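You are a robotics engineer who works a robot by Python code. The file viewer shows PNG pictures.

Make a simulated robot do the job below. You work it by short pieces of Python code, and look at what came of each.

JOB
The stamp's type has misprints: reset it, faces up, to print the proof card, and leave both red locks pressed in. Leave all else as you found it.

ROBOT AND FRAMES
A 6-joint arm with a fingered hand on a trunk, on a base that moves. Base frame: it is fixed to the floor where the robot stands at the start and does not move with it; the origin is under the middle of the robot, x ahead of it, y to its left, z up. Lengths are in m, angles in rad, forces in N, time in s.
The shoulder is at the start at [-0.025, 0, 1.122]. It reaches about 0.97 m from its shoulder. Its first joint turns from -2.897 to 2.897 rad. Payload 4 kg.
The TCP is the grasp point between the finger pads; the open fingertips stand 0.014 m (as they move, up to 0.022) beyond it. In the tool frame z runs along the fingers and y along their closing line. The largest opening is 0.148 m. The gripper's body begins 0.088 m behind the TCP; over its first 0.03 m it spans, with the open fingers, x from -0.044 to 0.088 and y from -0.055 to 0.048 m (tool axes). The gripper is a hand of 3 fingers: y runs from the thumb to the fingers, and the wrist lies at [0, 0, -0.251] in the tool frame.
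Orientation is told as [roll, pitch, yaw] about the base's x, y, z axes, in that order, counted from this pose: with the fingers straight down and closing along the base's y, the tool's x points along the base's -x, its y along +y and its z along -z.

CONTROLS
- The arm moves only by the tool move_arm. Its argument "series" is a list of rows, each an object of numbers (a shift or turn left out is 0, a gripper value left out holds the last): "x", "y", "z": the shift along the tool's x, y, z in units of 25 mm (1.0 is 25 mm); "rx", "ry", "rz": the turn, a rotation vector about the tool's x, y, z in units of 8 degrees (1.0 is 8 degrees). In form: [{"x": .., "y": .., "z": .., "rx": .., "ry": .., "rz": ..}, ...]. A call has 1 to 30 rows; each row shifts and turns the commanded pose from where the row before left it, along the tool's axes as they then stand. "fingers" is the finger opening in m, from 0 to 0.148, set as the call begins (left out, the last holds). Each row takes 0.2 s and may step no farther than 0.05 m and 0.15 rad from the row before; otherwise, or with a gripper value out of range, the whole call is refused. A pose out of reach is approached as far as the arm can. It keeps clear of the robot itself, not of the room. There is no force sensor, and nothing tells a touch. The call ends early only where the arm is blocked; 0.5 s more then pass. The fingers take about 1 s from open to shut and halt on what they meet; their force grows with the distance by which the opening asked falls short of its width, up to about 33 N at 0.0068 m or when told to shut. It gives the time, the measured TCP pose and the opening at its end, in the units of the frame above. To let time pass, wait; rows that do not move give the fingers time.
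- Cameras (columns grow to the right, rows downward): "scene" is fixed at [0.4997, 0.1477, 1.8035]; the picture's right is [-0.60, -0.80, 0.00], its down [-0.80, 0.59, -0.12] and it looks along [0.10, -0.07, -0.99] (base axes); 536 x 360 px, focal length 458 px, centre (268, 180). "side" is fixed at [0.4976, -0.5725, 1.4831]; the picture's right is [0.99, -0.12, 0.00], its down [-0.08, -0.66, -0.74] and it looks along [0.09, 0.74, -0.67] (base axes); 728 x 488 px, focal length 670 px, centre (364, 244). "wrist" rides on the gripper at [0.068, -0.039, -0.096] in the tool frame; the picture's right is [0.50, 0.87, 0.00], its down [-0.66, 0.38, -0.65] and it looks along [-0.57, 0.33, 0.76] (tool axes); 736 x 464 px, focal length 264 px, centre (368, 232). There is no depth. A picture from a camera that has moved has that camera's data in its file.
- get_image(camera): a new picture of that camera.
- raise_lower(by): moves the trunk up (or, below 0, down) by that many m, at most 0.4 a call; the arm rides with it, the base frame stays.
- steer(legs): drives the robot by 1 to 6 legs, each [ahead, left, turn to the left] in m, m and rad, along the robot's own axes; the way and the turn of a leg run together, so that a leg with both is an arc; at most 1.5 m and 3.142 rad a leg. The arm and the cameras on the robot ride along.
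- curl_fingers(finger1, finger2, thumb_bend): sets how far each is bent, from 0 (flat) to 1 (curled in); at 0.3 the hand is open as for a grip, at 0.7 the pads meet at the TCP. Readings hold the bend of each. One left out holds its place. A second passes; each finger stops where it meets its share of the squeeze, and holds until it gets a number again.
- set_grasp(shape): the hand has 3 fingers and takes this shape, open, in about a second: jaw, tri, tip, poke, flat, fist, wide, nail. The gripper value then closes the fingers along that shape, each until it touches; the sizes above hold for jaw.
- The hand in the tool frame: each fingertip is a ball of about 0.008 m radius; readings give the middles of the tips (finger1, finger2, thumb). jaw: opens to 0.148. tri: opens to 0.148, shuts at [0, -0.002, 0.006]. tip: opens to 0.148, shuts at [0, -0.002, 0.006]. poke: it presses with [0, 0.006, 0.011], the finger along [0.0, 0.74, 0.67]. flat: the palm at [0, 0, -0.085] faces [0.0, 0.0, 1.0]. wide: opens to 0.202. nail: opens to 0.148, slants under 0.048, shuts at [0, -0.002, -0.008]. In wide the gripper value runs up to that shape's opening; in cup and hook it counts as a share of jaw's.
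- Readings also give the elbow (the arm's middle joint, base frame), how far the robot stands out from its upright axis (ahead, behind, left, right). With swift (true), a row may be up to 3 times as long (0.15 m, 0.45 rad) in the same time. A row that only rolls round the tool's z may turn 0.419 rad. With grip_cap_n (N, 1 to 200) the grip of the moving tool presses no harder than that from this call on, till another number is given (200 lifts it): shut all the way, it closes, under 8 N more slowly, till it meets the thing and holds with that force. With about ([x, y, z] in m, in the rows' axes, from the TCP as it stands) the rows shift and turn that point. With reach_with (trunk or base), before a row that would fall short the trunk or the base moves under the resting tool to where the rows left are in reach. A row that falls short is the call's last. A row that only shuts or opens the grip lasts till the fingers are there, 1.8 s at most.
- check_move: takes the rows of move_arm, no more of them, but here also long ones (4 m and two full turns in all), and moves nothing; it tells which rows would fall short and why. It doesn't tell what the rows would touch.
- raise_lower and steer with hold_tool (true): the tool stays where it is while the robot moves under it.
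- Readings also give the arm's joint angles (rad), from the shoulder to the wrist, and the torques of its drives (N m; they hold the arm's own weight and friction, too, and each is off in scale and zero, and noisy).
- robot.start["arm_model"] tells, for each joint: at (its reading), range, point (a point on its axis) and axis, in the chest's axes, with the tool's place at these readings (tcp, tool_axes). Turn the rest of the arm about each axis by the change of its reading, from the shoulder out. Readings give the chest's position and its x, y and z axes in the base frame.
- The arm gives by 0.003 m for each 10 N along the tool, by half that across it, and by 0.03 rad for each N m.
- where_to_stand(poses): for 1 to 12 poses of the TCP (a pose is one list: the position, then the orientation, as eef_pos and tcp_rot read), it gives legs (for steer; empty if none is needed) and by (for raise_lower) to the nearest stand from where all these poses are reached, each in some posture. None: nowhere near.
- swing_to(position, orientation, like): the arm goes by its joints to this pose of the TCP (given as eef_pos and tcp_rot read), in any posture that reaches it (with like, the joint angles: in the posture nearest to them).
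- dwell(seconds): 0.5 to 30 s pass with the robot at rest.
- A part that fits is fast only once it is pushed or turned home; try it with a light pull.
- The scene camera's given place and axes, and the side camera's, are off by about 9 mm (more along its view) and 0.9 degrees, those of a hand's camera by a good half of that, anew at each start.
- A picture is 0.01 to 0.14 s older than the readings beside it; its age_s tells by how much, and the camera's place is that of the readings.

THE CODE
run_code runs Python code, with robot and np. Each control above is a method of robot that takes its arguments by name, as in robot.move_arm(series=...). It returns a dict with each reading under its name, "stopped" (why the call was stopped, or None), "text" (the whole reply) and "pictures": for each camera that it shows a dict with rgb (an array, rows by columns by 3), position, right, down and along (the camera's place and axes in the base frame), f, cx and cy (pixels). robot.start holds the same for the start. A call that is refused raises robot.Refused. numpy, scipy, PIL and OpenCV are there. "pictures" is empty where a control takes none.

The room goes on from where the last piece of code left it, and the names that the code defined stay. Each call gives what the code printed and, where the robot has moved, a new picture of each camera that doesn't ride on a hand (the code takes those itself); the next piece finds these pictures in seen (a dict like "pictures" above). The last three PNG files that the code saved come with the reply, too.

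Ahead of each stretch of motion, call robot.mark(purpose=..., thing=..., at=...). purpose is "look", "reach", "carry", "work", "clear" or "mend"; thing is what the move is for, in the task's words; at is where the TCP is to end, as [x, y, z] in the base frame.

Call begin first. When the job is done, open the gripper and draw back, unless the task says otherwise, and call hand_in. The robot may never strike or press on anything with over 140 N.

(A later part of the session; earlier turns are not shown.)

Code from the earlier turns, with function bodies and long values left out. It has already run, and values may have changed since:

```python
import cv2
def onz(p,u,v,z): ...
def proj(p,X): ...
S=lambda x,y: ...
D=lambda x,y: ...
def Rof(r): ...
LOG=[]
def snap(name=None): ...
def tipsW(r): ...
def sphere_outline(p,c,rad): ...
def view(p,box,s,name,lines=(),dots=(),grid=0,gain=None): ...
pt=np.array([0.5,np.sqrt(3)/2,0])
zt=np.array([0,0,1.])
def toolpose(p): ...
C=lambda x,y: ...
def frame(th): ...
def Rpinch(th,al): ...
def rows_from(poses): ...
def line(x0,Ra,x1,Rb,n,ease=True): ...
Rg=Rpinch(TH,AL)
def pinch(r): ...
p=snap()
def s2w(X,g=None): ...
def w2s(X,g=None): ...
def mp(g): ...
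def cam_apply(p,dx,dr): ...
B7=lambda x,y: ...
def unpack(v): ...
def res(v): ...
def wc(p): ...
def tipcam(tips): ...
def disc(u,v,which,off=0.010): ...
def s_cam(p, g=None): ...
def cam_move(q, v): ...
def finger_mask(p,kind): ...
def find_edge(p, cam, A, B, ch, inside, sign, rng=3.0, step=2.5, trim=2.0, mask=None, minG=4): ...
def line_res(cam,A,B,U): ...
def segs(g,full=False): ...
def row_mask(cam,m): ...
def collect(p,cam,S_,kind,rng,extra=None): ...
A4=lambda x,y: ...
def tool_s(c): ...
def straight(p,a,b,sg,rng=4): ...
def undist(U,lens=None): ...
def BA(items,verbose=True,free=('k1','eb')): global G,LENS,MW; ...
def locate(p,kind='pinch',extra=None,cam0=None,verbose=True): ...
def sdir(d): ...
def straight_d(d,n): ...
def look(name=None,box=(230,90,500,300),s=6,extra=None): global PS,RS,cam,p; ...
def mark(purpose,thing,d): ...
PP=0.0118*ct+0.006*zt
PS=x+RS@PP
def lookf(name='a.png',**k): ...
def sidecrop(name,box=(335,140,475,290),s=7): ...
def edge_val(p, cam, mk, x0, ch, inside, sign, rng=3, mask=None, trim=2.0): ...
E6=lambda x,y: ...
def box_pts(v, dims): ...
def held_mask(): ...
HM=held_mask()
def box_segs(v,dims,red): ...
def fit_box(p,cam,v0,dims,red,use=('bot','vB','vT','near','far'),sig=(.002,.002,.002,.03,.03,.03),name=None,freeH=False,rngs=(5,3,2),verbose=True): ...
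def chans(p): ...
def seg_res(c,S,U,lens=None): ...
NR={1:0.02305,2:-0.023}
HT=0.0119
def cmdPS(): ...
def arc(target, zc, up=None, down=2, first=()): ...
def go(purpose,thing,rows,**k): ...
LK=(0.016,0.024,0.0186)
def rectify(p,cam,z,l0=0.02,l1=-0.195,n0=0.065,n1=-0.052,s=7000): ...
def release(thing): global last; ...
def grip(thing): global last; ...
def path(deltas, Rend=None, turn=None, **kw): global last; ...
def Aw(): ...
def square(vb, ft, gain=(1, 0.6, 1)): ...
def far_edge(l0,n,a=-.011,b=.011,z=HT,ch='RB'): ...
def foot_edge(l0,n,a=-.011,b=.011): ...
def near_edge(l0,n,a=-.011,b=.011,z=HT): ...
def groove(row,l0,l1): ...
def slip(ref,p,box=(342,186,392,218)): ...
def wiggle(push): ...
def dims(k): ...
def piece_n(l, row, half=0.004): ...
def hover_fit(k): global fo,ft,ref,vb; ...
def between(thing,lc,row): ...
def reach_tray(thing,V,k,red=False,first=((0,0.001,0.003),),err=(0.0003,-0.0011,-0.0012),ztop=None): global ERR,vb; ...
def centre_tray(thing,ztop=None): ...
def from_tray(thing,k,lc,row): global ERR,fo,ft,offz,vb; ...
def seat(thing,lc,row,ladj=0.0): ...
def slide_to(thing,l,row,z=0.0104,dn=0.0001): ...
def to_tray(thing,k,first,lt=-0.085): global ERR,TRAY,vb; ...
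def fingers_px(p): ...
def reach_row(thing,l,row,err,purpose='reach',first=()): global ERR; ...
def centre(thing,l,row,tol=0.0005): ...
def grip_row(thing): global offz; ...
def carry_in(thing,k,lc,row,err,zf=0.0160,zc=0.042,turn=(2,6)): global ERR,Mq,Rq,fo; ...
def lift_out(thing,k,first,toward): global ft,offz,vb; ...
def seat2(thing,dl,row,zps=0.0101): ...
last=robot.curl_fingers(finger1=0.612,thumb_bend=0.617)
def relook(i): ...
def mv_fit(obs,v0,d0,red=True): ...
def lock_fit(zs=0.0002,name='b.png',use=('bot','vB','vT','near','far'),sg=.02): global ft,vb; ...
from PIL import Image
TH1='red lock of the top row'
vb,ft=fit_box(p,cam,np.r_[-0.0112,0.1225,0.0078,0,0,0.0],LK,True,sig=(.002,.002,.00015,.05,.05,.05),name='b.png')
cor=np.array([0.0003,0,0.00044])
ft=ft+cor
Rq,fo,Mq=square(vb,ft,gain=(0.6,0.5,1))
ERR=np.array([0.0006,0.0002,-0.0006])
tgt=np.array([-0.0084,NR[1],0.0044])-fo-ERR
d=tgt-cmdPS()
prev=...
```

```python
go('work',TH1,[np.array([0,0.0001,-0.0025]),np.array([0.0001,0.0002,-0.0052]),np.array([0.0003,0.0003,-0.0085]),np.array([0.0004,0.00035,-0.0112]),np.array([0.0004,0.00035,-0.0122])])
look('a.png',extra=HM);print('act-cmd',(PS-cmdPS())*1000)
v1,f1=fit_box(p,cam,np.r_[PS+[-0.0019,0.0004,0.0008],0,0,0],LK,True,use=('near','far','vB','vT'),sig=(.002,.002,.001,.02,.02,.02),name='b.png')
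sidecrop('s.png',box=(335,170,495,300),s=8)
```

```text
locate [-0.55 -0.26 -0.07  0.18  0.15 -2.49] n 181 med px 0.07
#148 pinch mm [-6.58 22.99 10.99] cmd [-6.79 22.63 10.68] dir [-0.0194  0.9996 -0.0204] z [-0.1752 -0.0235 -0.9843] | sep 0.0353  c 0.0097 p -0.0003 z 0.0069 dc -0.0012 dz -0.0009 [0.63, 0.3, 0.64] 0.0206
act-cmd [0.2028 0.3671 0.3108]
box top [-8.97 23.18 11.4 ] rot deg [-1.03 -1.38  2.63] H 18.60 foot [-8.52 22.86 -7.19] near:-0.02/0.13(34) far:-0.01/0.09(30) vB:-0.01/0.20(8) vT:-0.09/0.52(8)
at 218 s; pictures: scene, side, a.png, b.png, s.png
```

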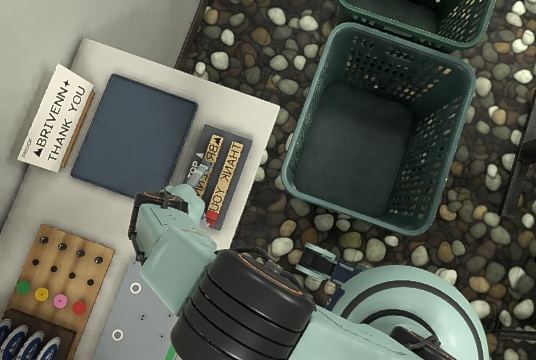

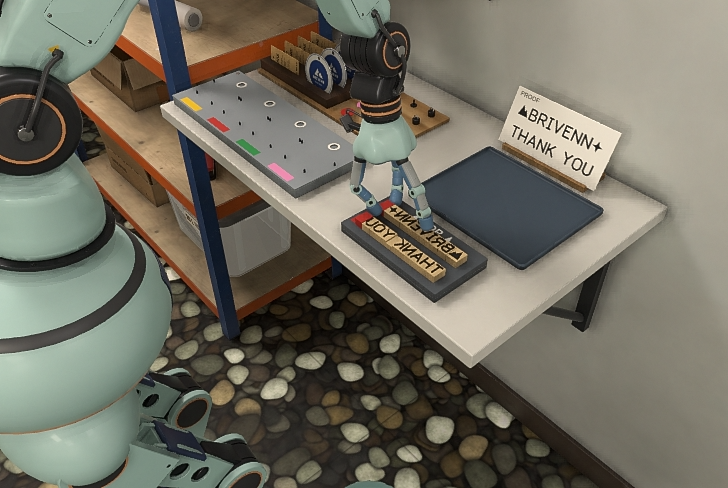

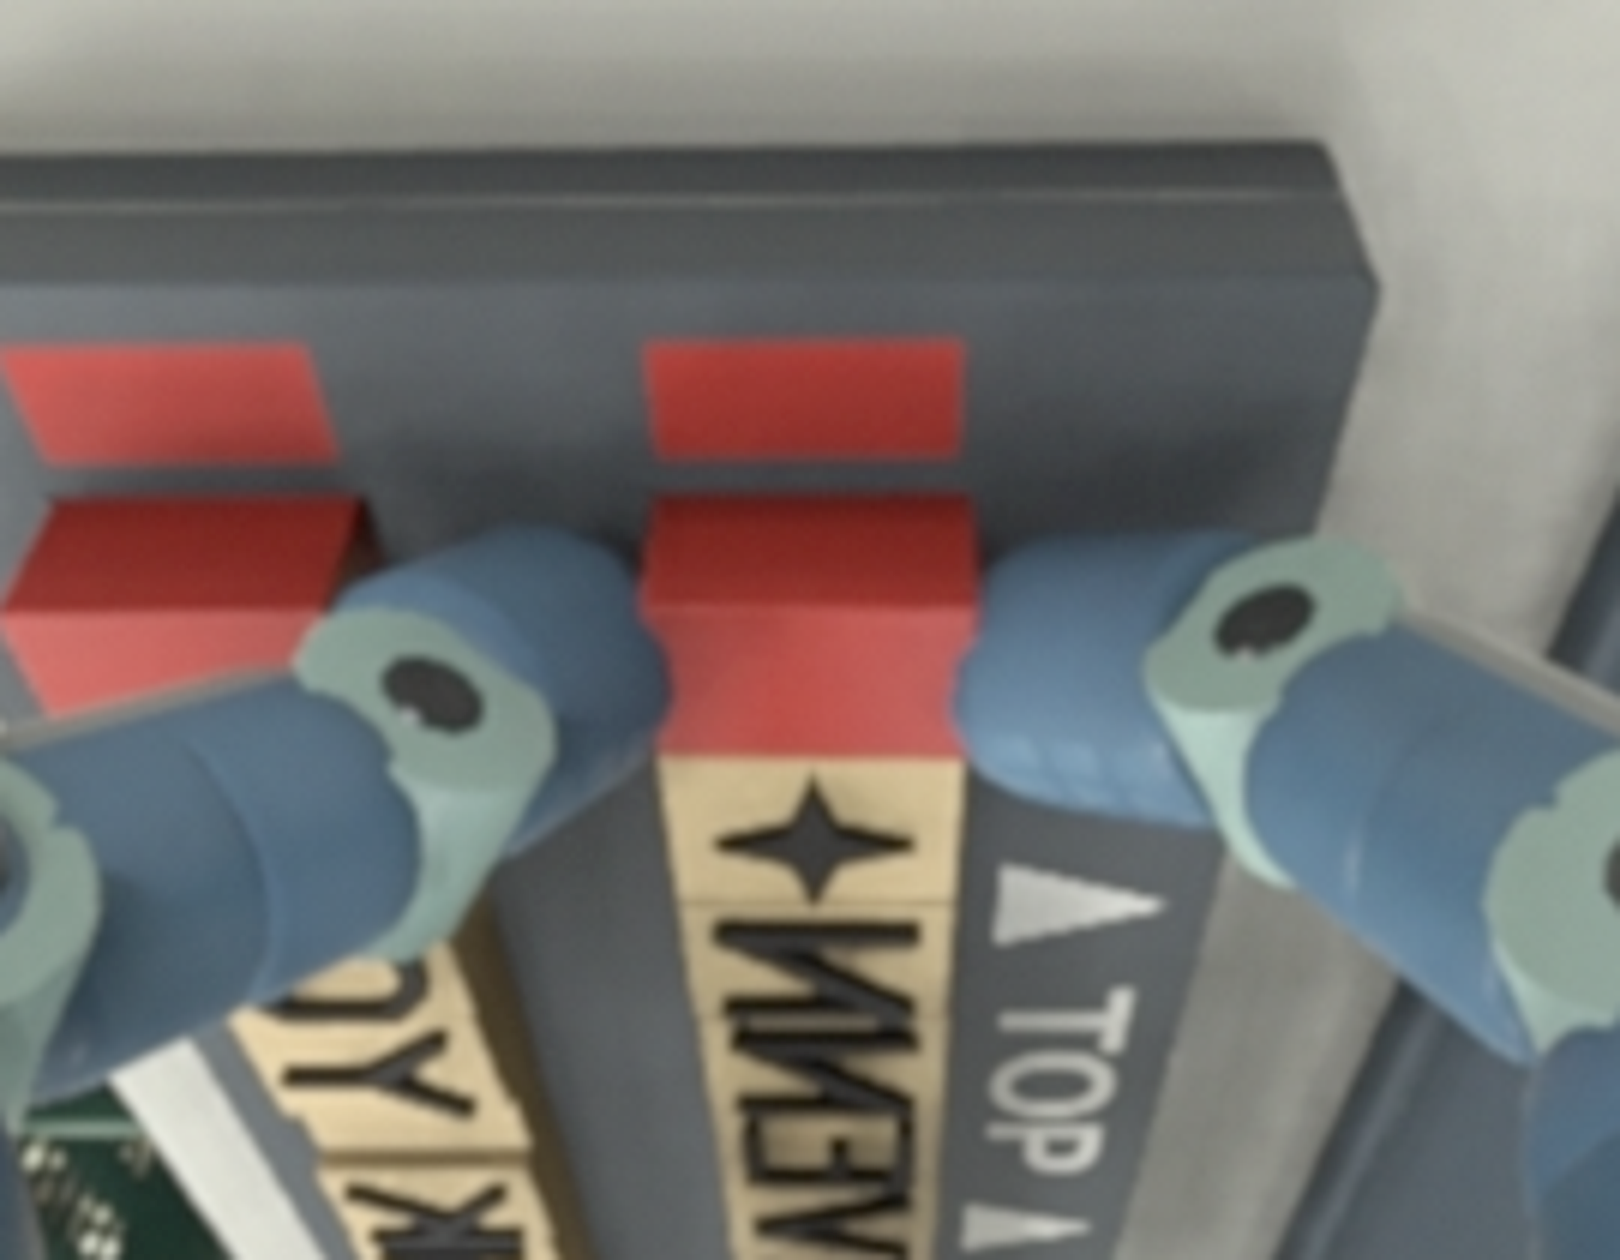

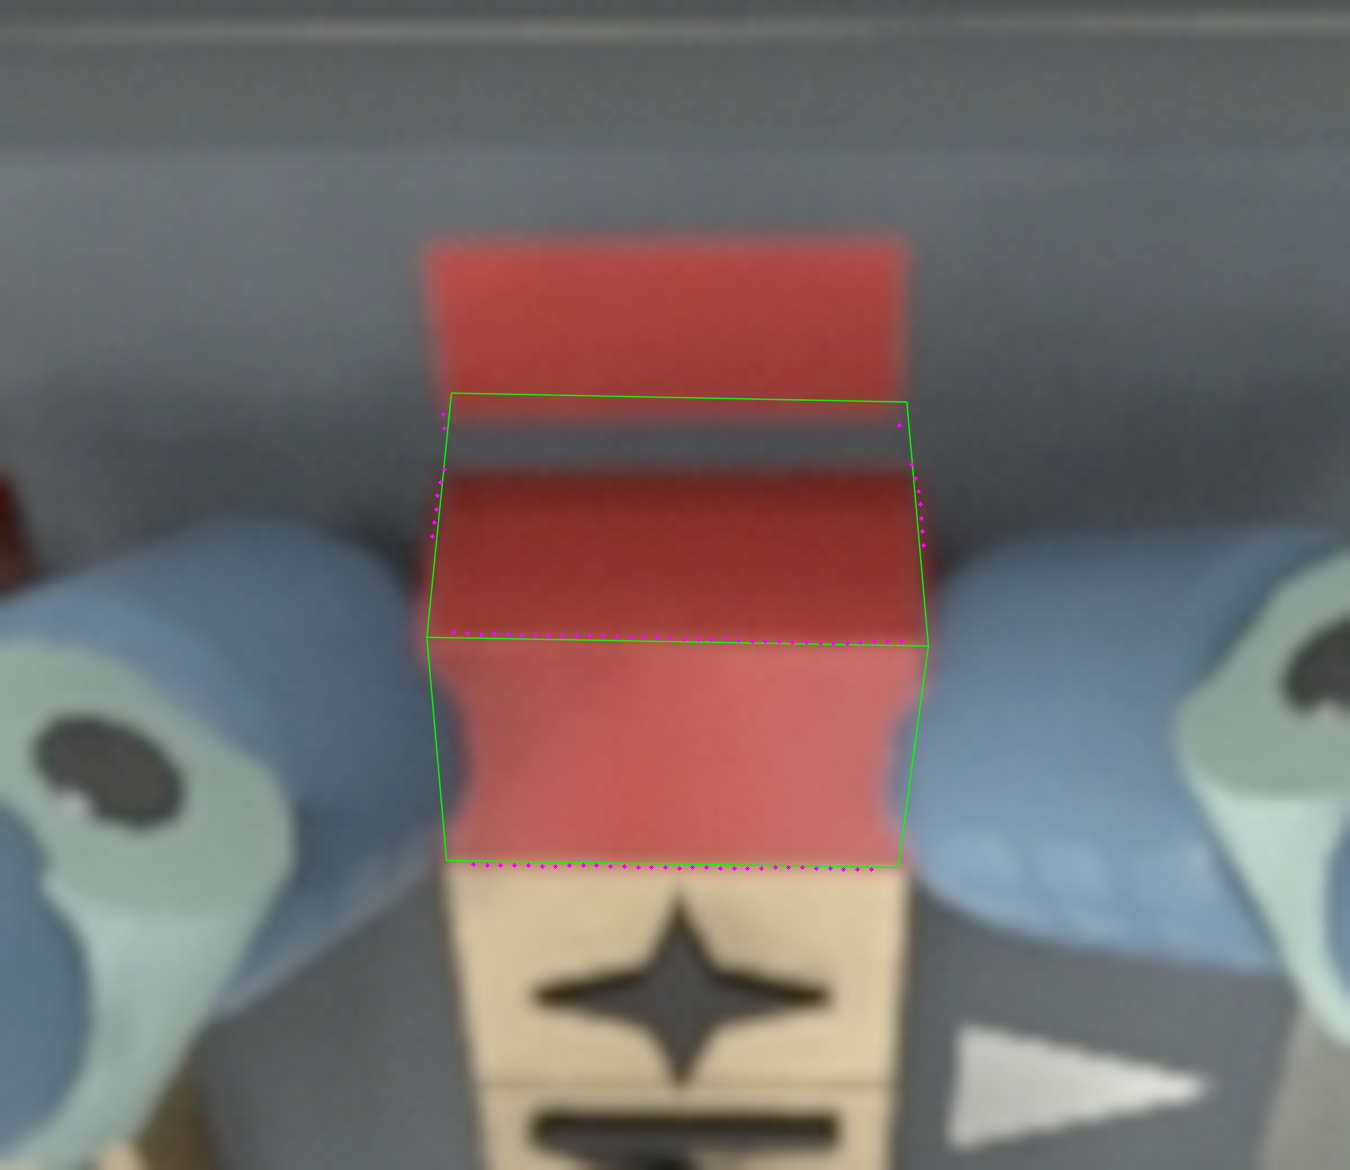

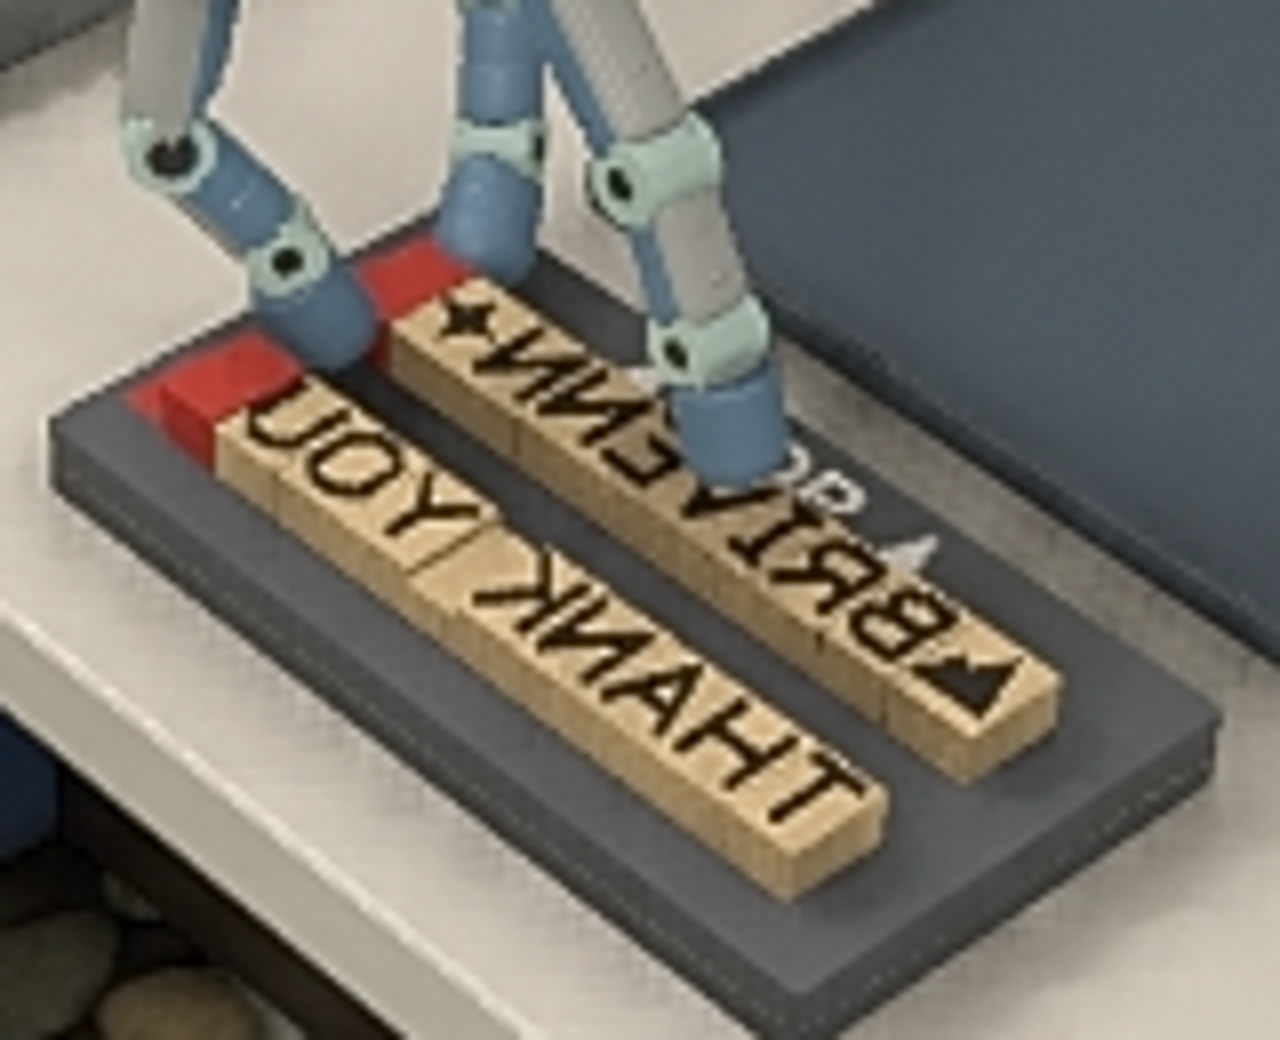

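```python
for i in range(0,26):
    L=LOG[i]
    if 'cam' in L:
        x,R_=tool_s(L['cam']);print(i,np.round((x+R_@PP)*1000,2),L['r']['bend'], np.round(w2s(L['cmd'][0]+L['cmd'][1]@PP)*1000,2) if 'cmd' in L else None)
s0=robot.start['pictures']['side']['rgb'];s1=robot.get_image(camera='side')['pictures']['side']['rgb']
box=(338,190,410,240)
ims=[Image.fromarray(s).crop(box).resize((72*14,50*14),Image.BICUBIC) for s in (s0,s1)]
o=Image.new('RGB',(1008,1400));o.paste(ims[0],(0,0));o.paste(ims[1],(0,700));o.save('cmp.png')
```

```text
4 [-13.55  24.2   69.46] [0.58, 0.3, 0.6] [-14.54  23.63  69.16]
5 [-6.33 21.77 22.92] [0.62, 0.3, 0.62] [-7.99 22.71 23.54]
6 [-8.24 23.1   9.77] [0.6, 0.3, 0.6] [-9.51 23.91 10.49]
7 [-5.81 18.56 14.89] [0.59, 0.3, 0.7] [-9.51 23.91 10.49]
8 [-7.77 22.37 11.38] [0.61, 0.3, 0.65] [-9.51 23.91 10.49]
9 [-8.2  23.29 10.52] [0.63, 0.3, 0.64] [-9.51 23.91 10.49]
10 [-8.77 23.42 17.73] [0.63, 0.3, 0.64] [-9.51 23.91 18.49]
11 [-8.09 54.62 40.02] [0.63, 0.3, 0.64] [-9.49 53.91 40.49]
12 [-11.59 123.26   2.6 ] [0.63, 0.3, 0.62] [-12.43 124.51   2.99]
13 [-11.65 123.27   1.91] [0.6, 0.3, 0.59] [-12.43 124.51   2.99]
14 [ -5.78 -21.7   10.51] [0.6, 0.3, 0.6] [ -7.5 -22.   11.2]
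15 [ -5.87 -23.26  10.5 ] [0.64, 0.3, 0.63] [ -7.5 -23.3  10.8]
16 [ -7.24 -23.61  19.65] [0.62, 0.3, 0.64] [ -7.5 -23.3  19.8]
17 [-40.82 122.09   7.42] [0.62, 0.3, 0.63] [-40.95 123.41   8.83]
18 [-40.92 121.95   7.5 ] [0.61, 0.3, 0.61] [-40.95 123.41   8.83]
19 [-25.63  23.21  10.71] [0.61, 0.3, 0.61] [-25.2   22.65  11.2 ]
20 [-25.47  23.25  10.72] [0.63, 0.3, 0.61] [-25.2   22.65  11.2 ]
21 [-30.57  53.76  37.43] [0.63, 0.3, 0.63] [-31.2   52.65  39.2 ]
22 [-79.04 122.89   7.34] [0.63, 0.3, 0.63] [-79.19 123.79   8.3 ]
23 [-79.01 122.88   7.3 ] [0.6, 0.3, 0.6] [-79.19 123.79   8.3 ]
24 [-126.26  -24.76   11.06] [0.6, 0.3, 0.6] [-128.   -24.2   11.4]
25 [-128.24  -24.17   10.07] [0.62, 0.3, 0.63] [-129.8  -23.    10.9]
at 218 s; pictures: cmp.png
```

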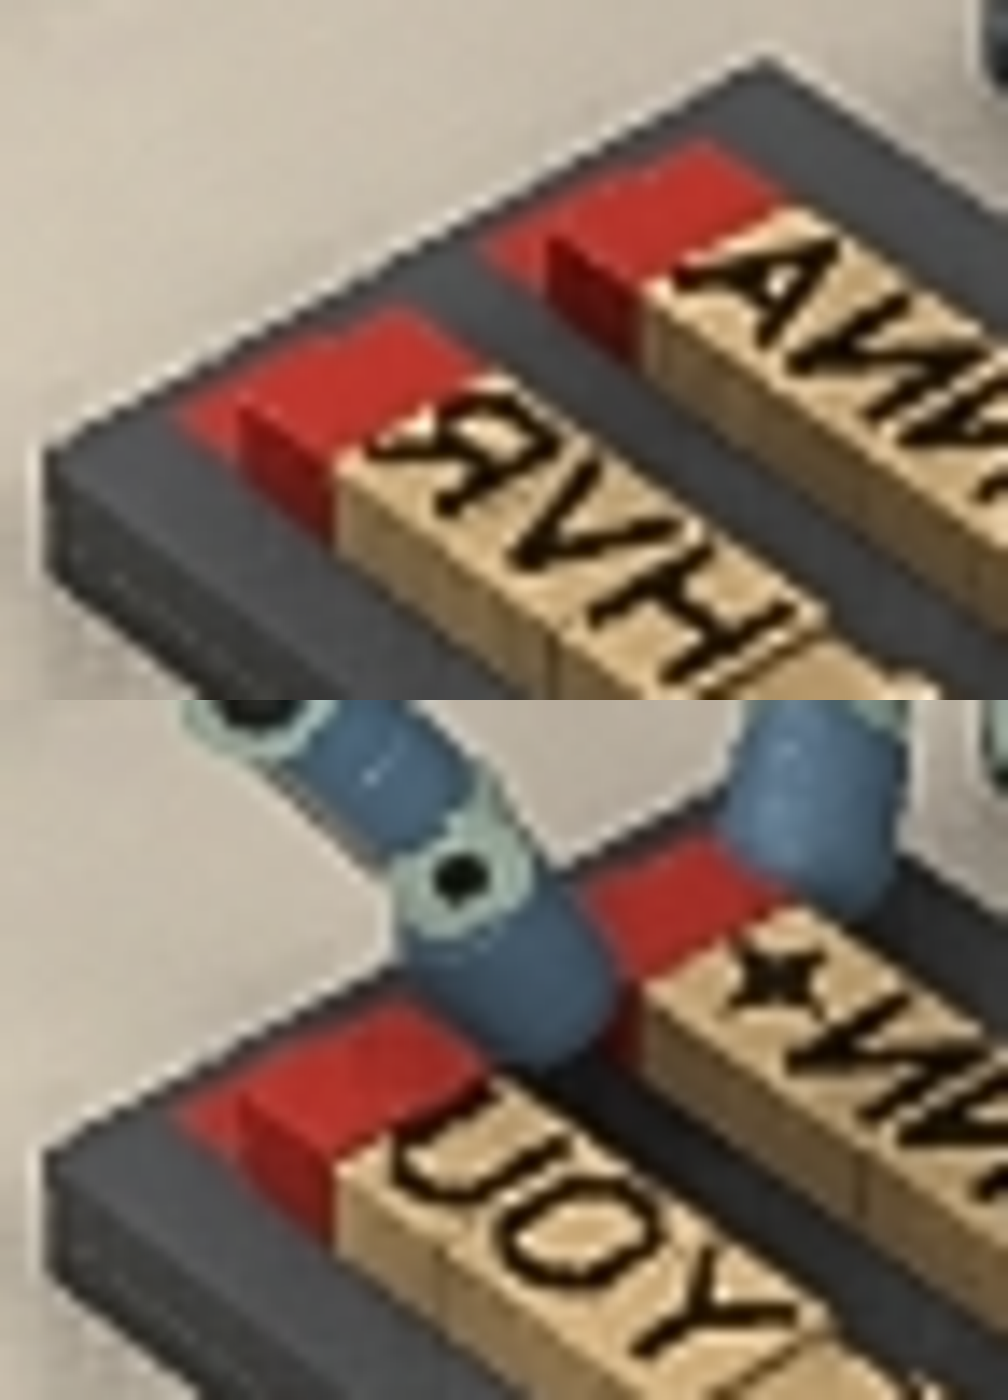

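```python
def ob(i,use): return (LOG[i]['pic'],LOG[i]['cam'],use)
ims=[]
for i in (4,5,6,14,141,146,147,148):
    L=LOG[i]
    im=rectify(L['pic'],L['cam'],HT,l0=0.015,l1=-0.04,n0=0.042,n1=-0.042,s=8000)
    cv2.putText(im,'#%d'%i,(5,60),0,0.8,(255,255,0),2);ims.append(im)
Image.fromarray(np.vstack([np.hstack(ims[:4]),np.hstack(ims[4:])])).save('cmp.png')
```

```text
at 218 s; pictures: cmp.png
```

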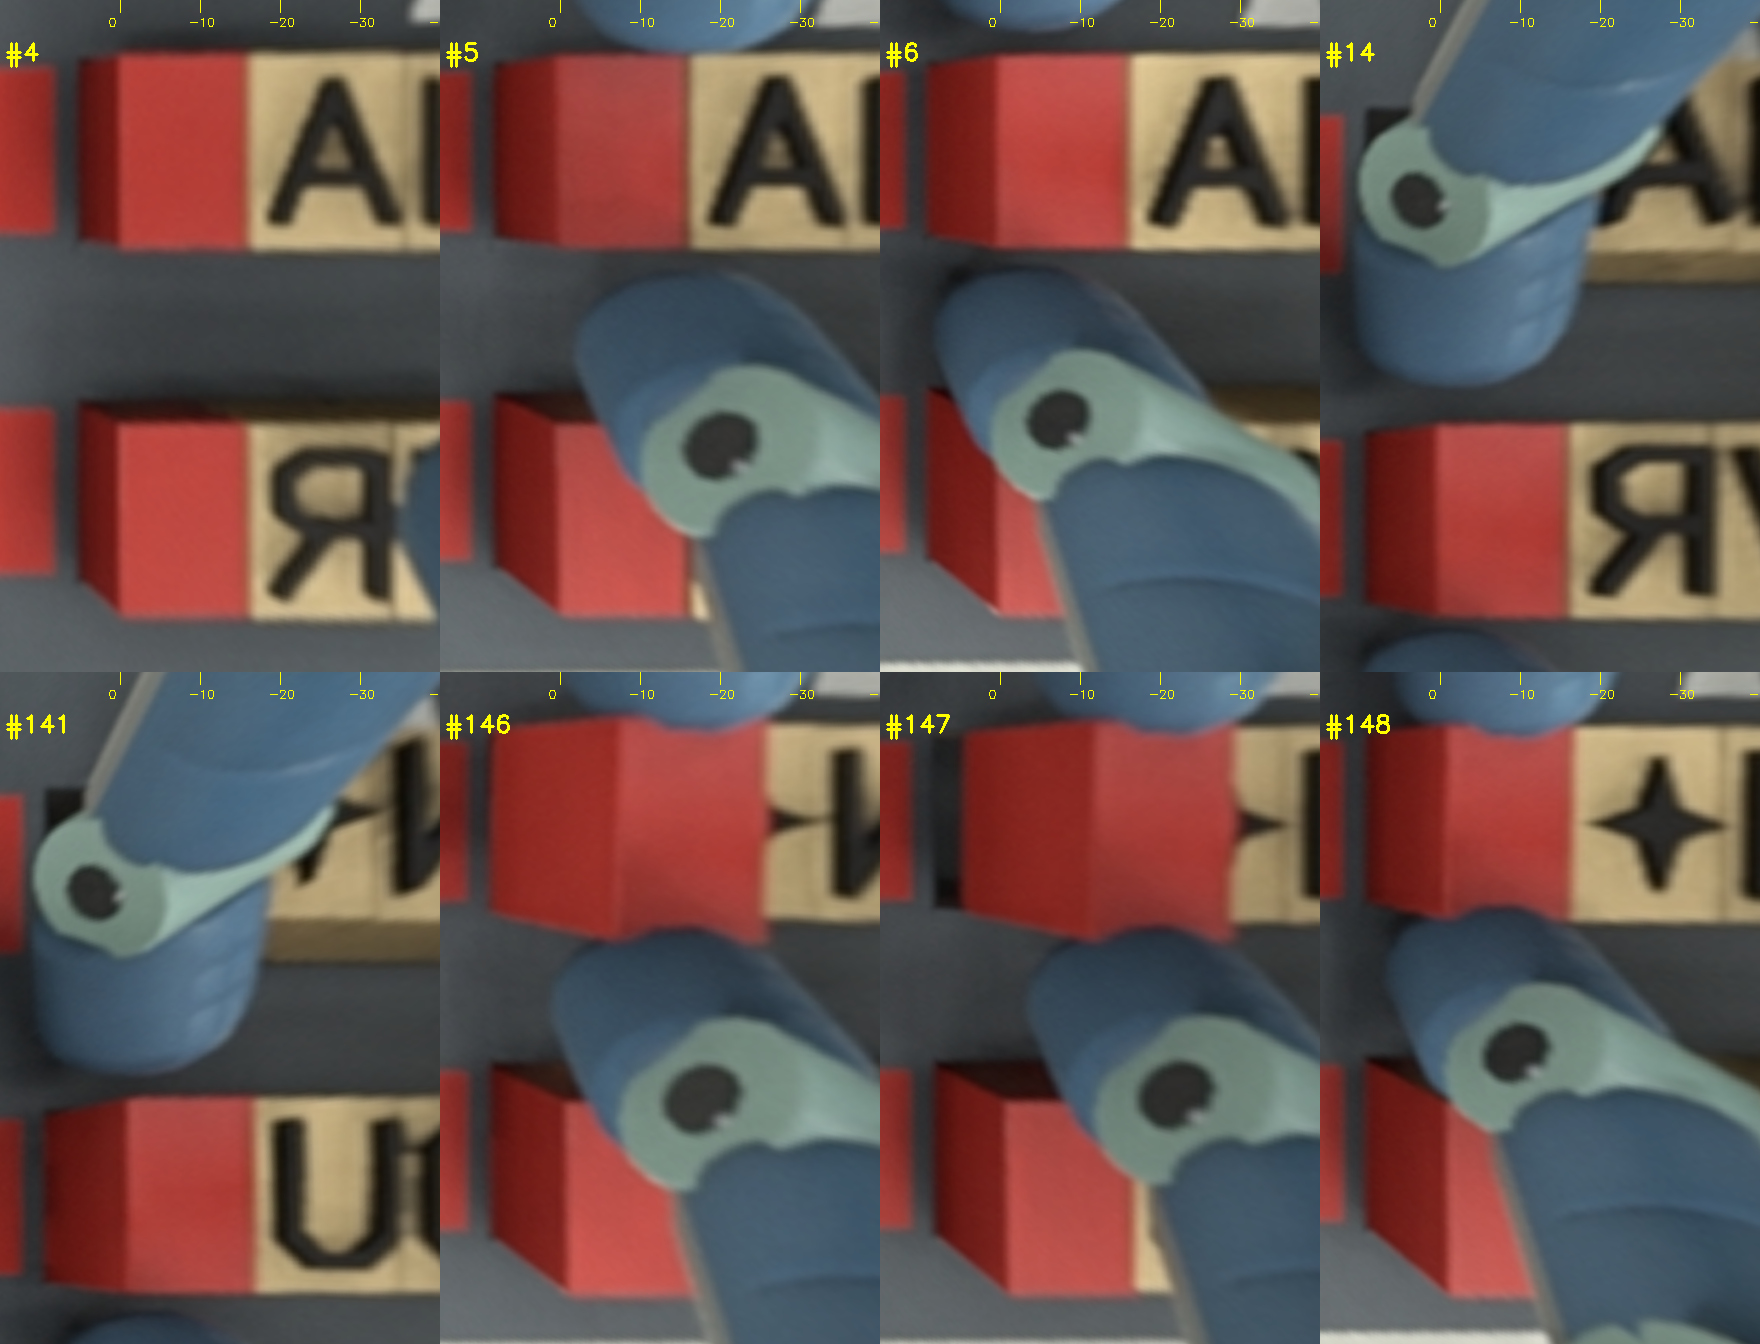

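```python
print([k for k in last.keys()])
T=[L['r'] for L in LOG if 'r' in L and abs(L['r']['bend'][0]-0.605)<0.011 and abs(L['r']['bend'][2]-0.605)<0.011]
print(len(T)); print(PP,pt,zt)
release(TH1)
look('a.png',extra=HM)
```

```text
['stopped', 'text', 'time_s', 'eef_pos', 'tcp_rot', 'gripper_width', 'shape', 'bend', 'fingertips', 'joint angles', 'joint torques', 'elbow', "joints allow a turn about the tool's z of", 'trunk travel left (down, up)', 'robot x, y, heading', 'stands out', 'chest position', 'chest axes', 'pictures']
40
[ 0.0102 -0.0059  0.006 ] [0.5   0.866 0.   ] [0. 0. 1.]
locate [-0.51 -0.01  0.06 -0.51 -1.04 -0.74] n 183 med px 0.07
#149 pinch mm [-6.66 22.79 10.07] cmd [-6.79 22.63 10.68] dir [-0.0192  0.9996 -0.0211] z [-0.1756 -0.0241 -0.9842] | sep 0.0482  c 0.0135 p -0.0005 z 0.0066 dc -0.0008 dz -0.0014 [0.6, 0.3, 0.6] 0.033
at 219 s; pictures: scene, side, a.png
```

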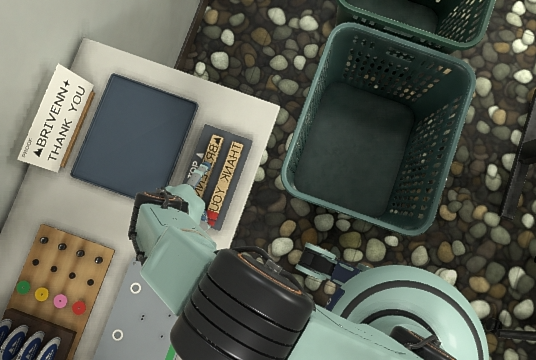

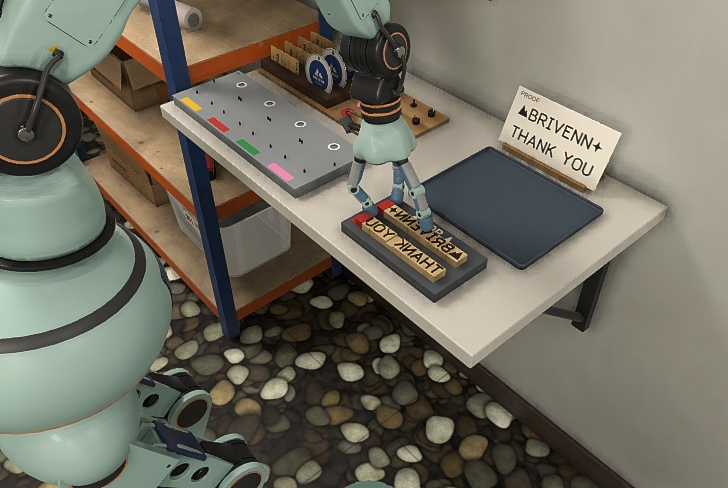

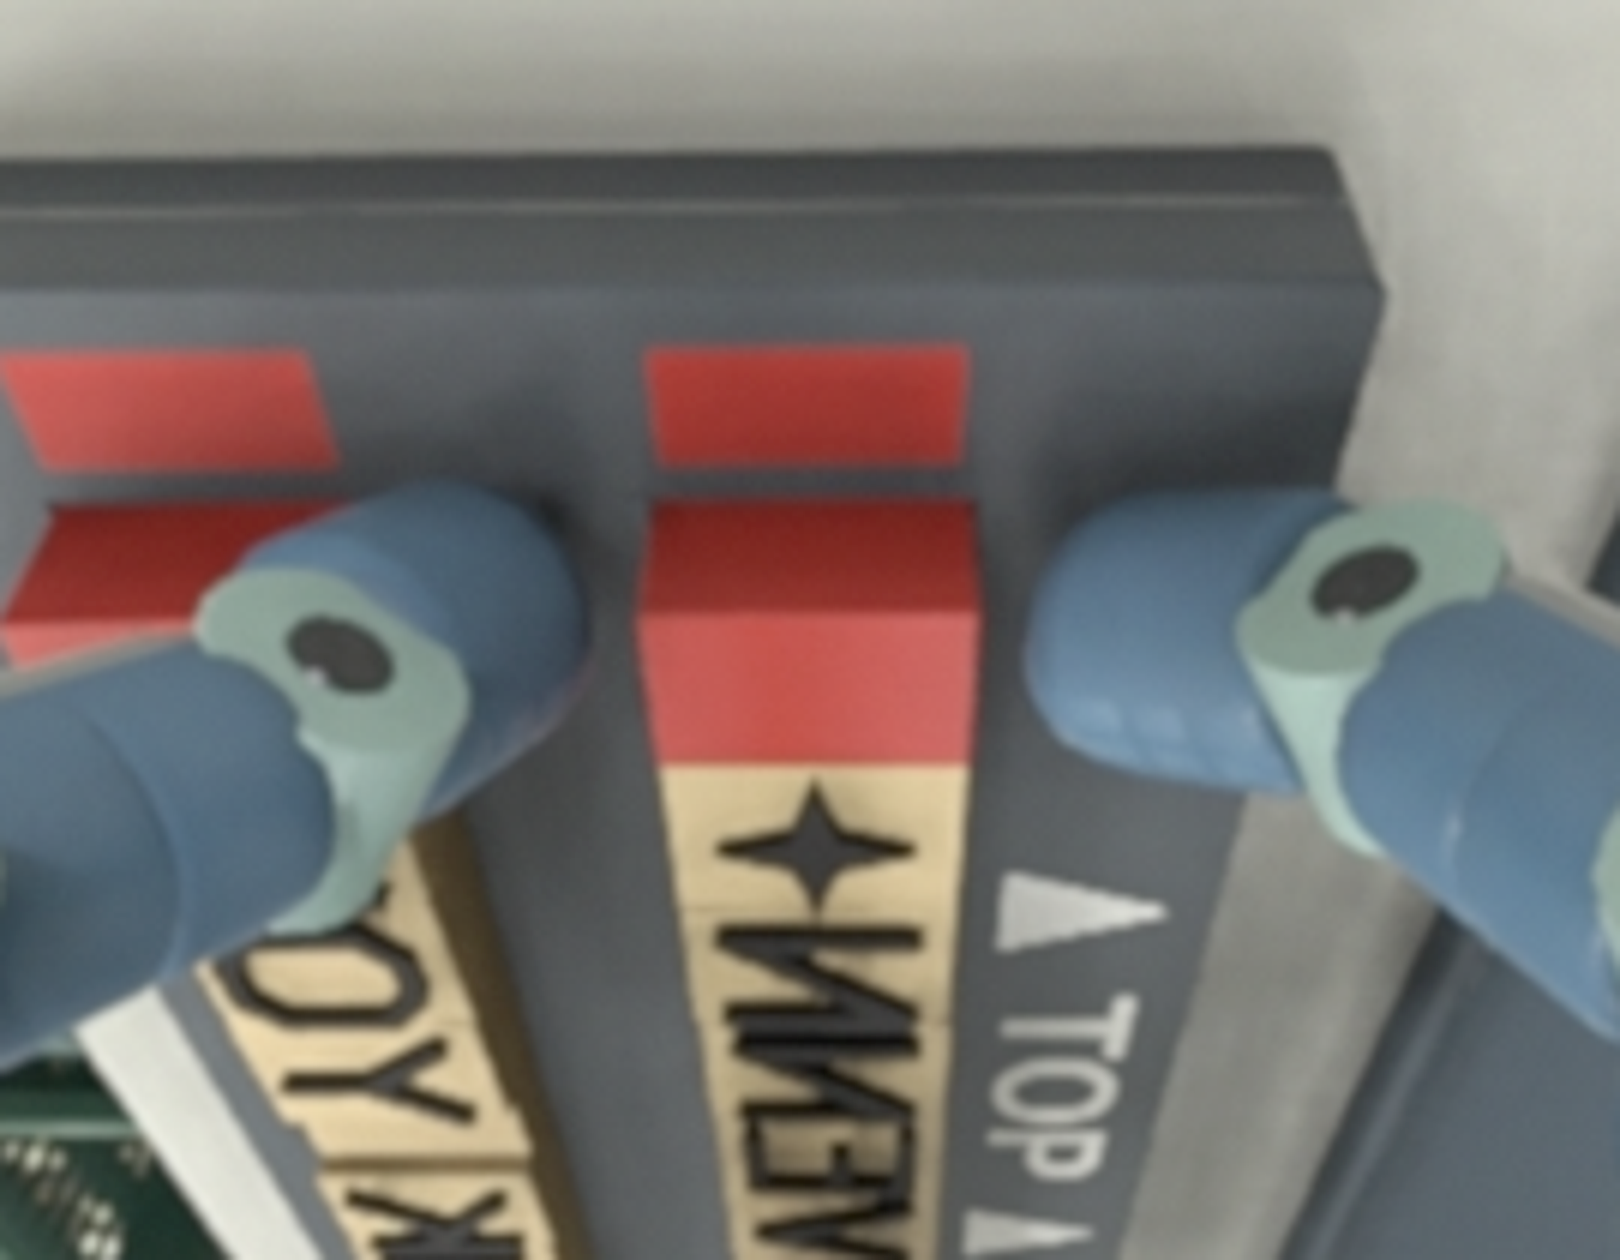

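```python
THB='both red locks'
tgt=np.array([-0.0097,0.0,0.0238])-np.array([0.0002,0.0002,-0.0004]);d=tgt-cmdPS();print(d*1000)
rows=[np.array([0,0,0.004]),np.array([0,0,0.0105]),np.r_[d[:2]*0.15,0.0160],np.r_[d[:2]*0.55,0.0180],np.r_[d[:2]*0.92,0.0165],d]
go('reach',THB,rows,Rend=Rg,turn=(2,5))
look('a.png',extra=HM);print('act-cmd',(PS-cmdPS())*1000)
sidecrop('s.png',box=(335,170,495,300),s=8)
SIDE_pre=robot.get_image(camera='side')['pictures']['side']['rgb'];TQ0=np.array(last['joint torques']);print(TQ0)
```

```text
[ -3.1149 -22.8273  13.5178]
locate [ 0.25 -0.31 -0.4  -0.28  1.48 -1.02] n 197 med px 0.08
#150 pinch mm [-9.04 -0.7  23.21] cmd [-9.9 -0.2 24.2] dir [ 0.0006  1.     -0.0056] z [-0.1716 -0.0054 -0.9851] | sep 0.0476  c 0.0136 p -0.0009 z 0.0066 dc -0.0006 dz -0.0013 [0.6, 0.3, 0.6] 0.0322
act-cmd [ 0.8571 -0.5022 -0.9903]
[  0.86 -16.42  -0.38  -3.25  -0.18  -0.16   0.07]
at 220 s; pictures: scene, side, a.png, s.png
```

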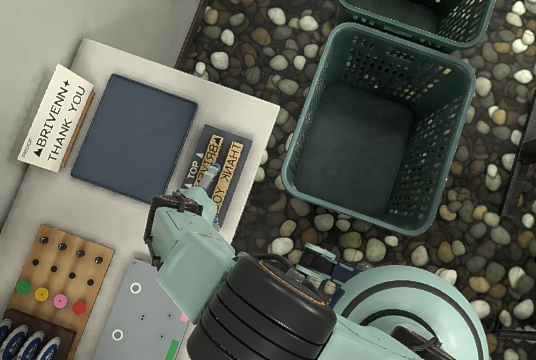

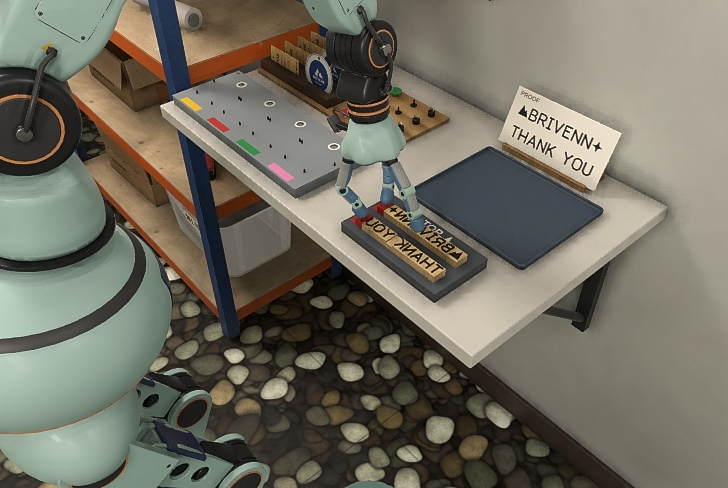

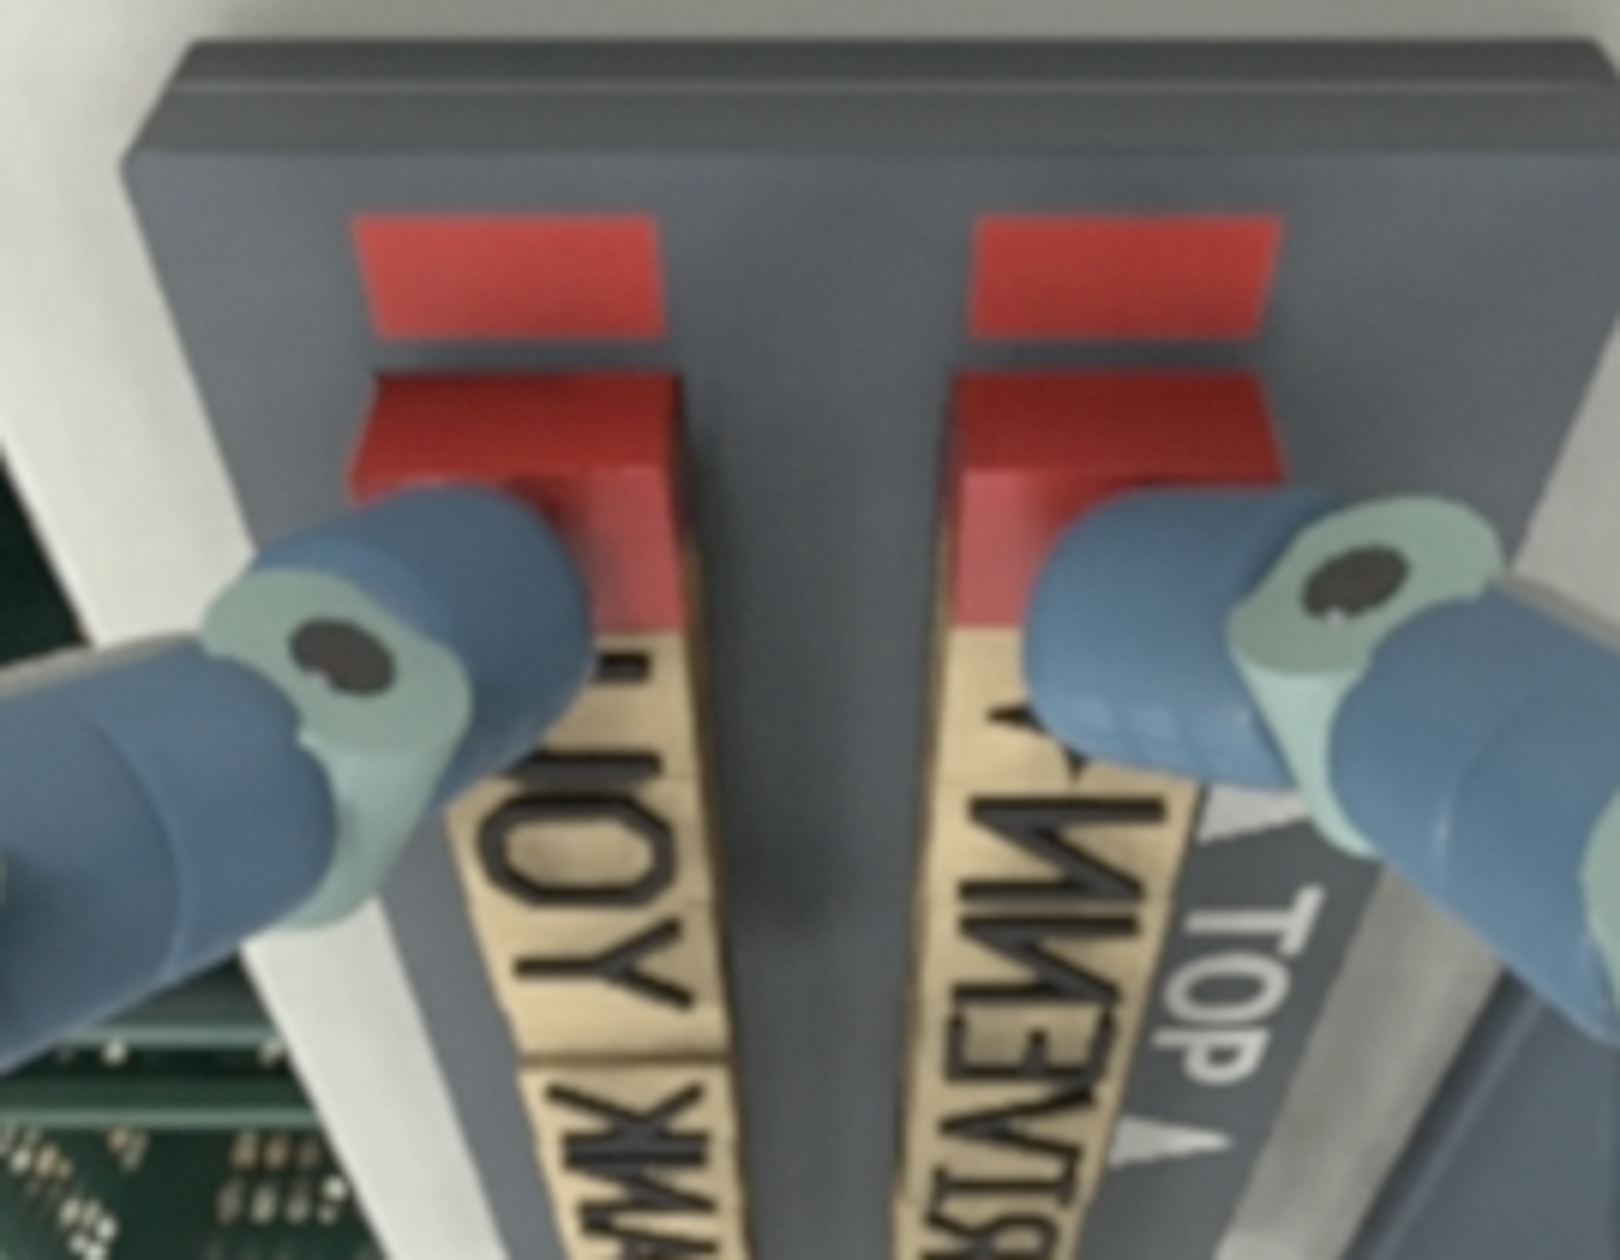

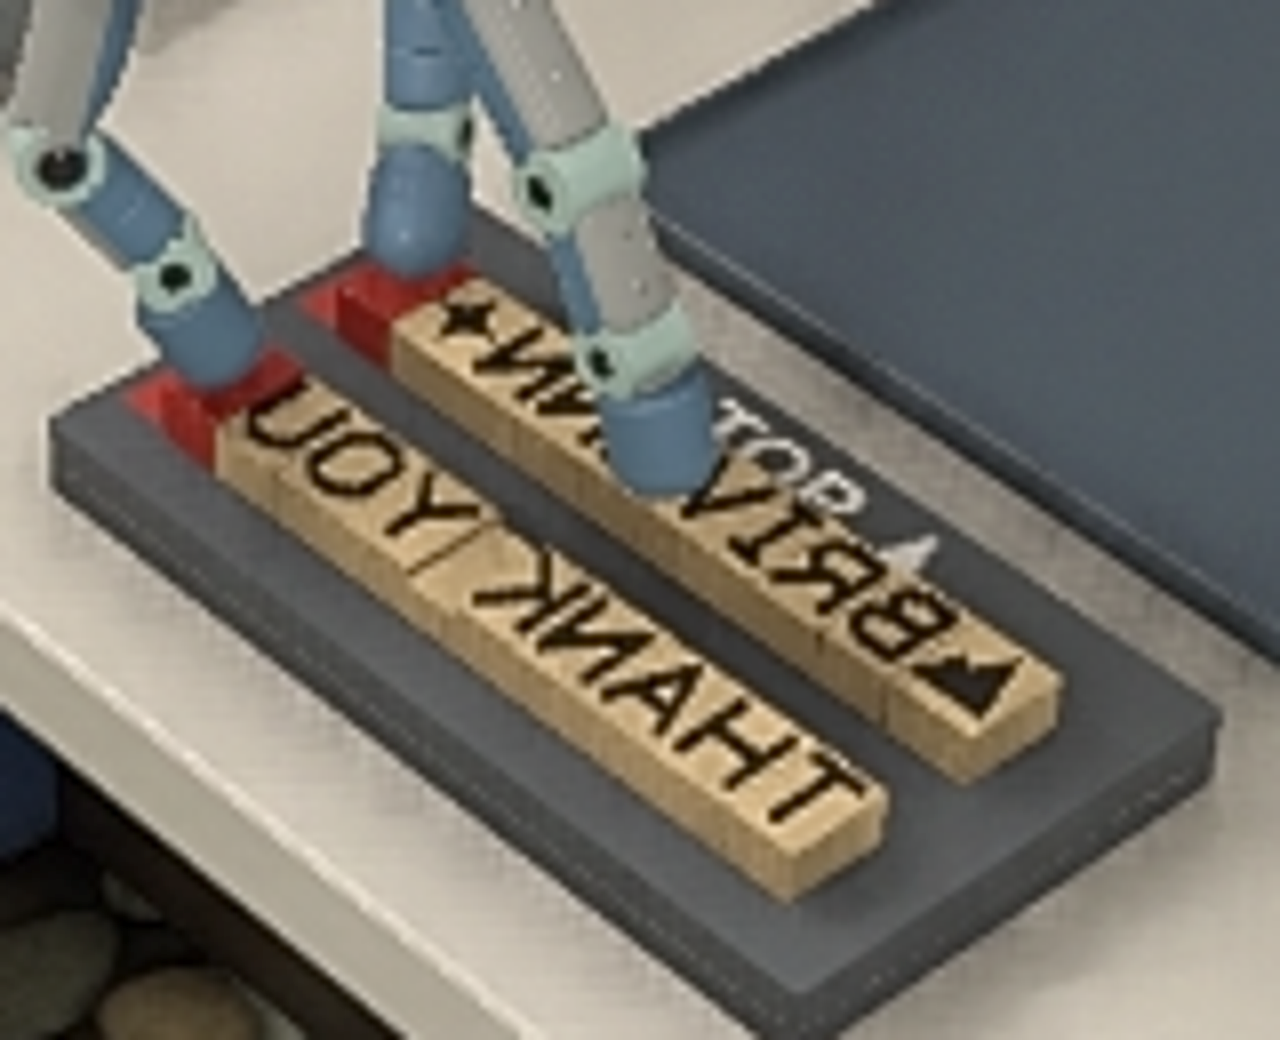

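```python
def lock_edges(pp=None,cc=None):
    pp=p if pp is None else pp;cc=cam if cc is None else cc;out=[]
    for n0,n1 in ((0.0118,0.0165),(-0.0165,-0.0120)):
        try:
            a=edge_val(pp,cc,lambda x:((x,n0,HT),(x,n1,HT)),-0.0003,'R',(-0.008,(n0+n1)/2,HT),1,trim=0.5)
        except Exception as e: a=str(e)
        out.append(a)
    return out
print('before',lock_edges())
ref_pre=len(LOG)-1
go('work',THB,[np.array([-0.0001,0.0002,-0.002]),np.array([-0.0003,0.0004,-0.0045]),np.array([-0.0005,0.0004,-0.007]),np.array([-0.0007,0.0004,-0.009])])
look('a.png',extra=HM);print('act-cmd',(PS-cmdPS())*1000,np.array(last['joint torques'])-TQ0)
print('after',lock_edges())
sidecrop('s.png',box=(335,170,495,300),s=8)
```

```text
before [(np.float64(-0.58), 7), (np.float64(-0.08), 7)]
locate [-0.56 -0.03  0.49  0.5   0.8  -1.1 ] n 193 med px 0.05
#151 pinch mm [-8.46 -1.26 20.67] cmd [-10.6   0.2  15.2] dir [ 0.0021  1.     -0.0089] z [-0.1652 -0.0085 -0.9862] | sep 0.0456  c 0.0129 p -0.0004 z 0.0057 dc 0.0004 dz 0.0001 [0.6, 0.3, 0.6] 0.0309
act-cmd [ 2.1363 -1.4623  5.4676] [ 0.34  6.03  0.07  1.13  0.3  -0.86 -0.01]
after [(np.float64(0.06), 7), (np.float64(0.66), 7)]
at 221 s; pictures: scene, side, a.png, s.png
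```

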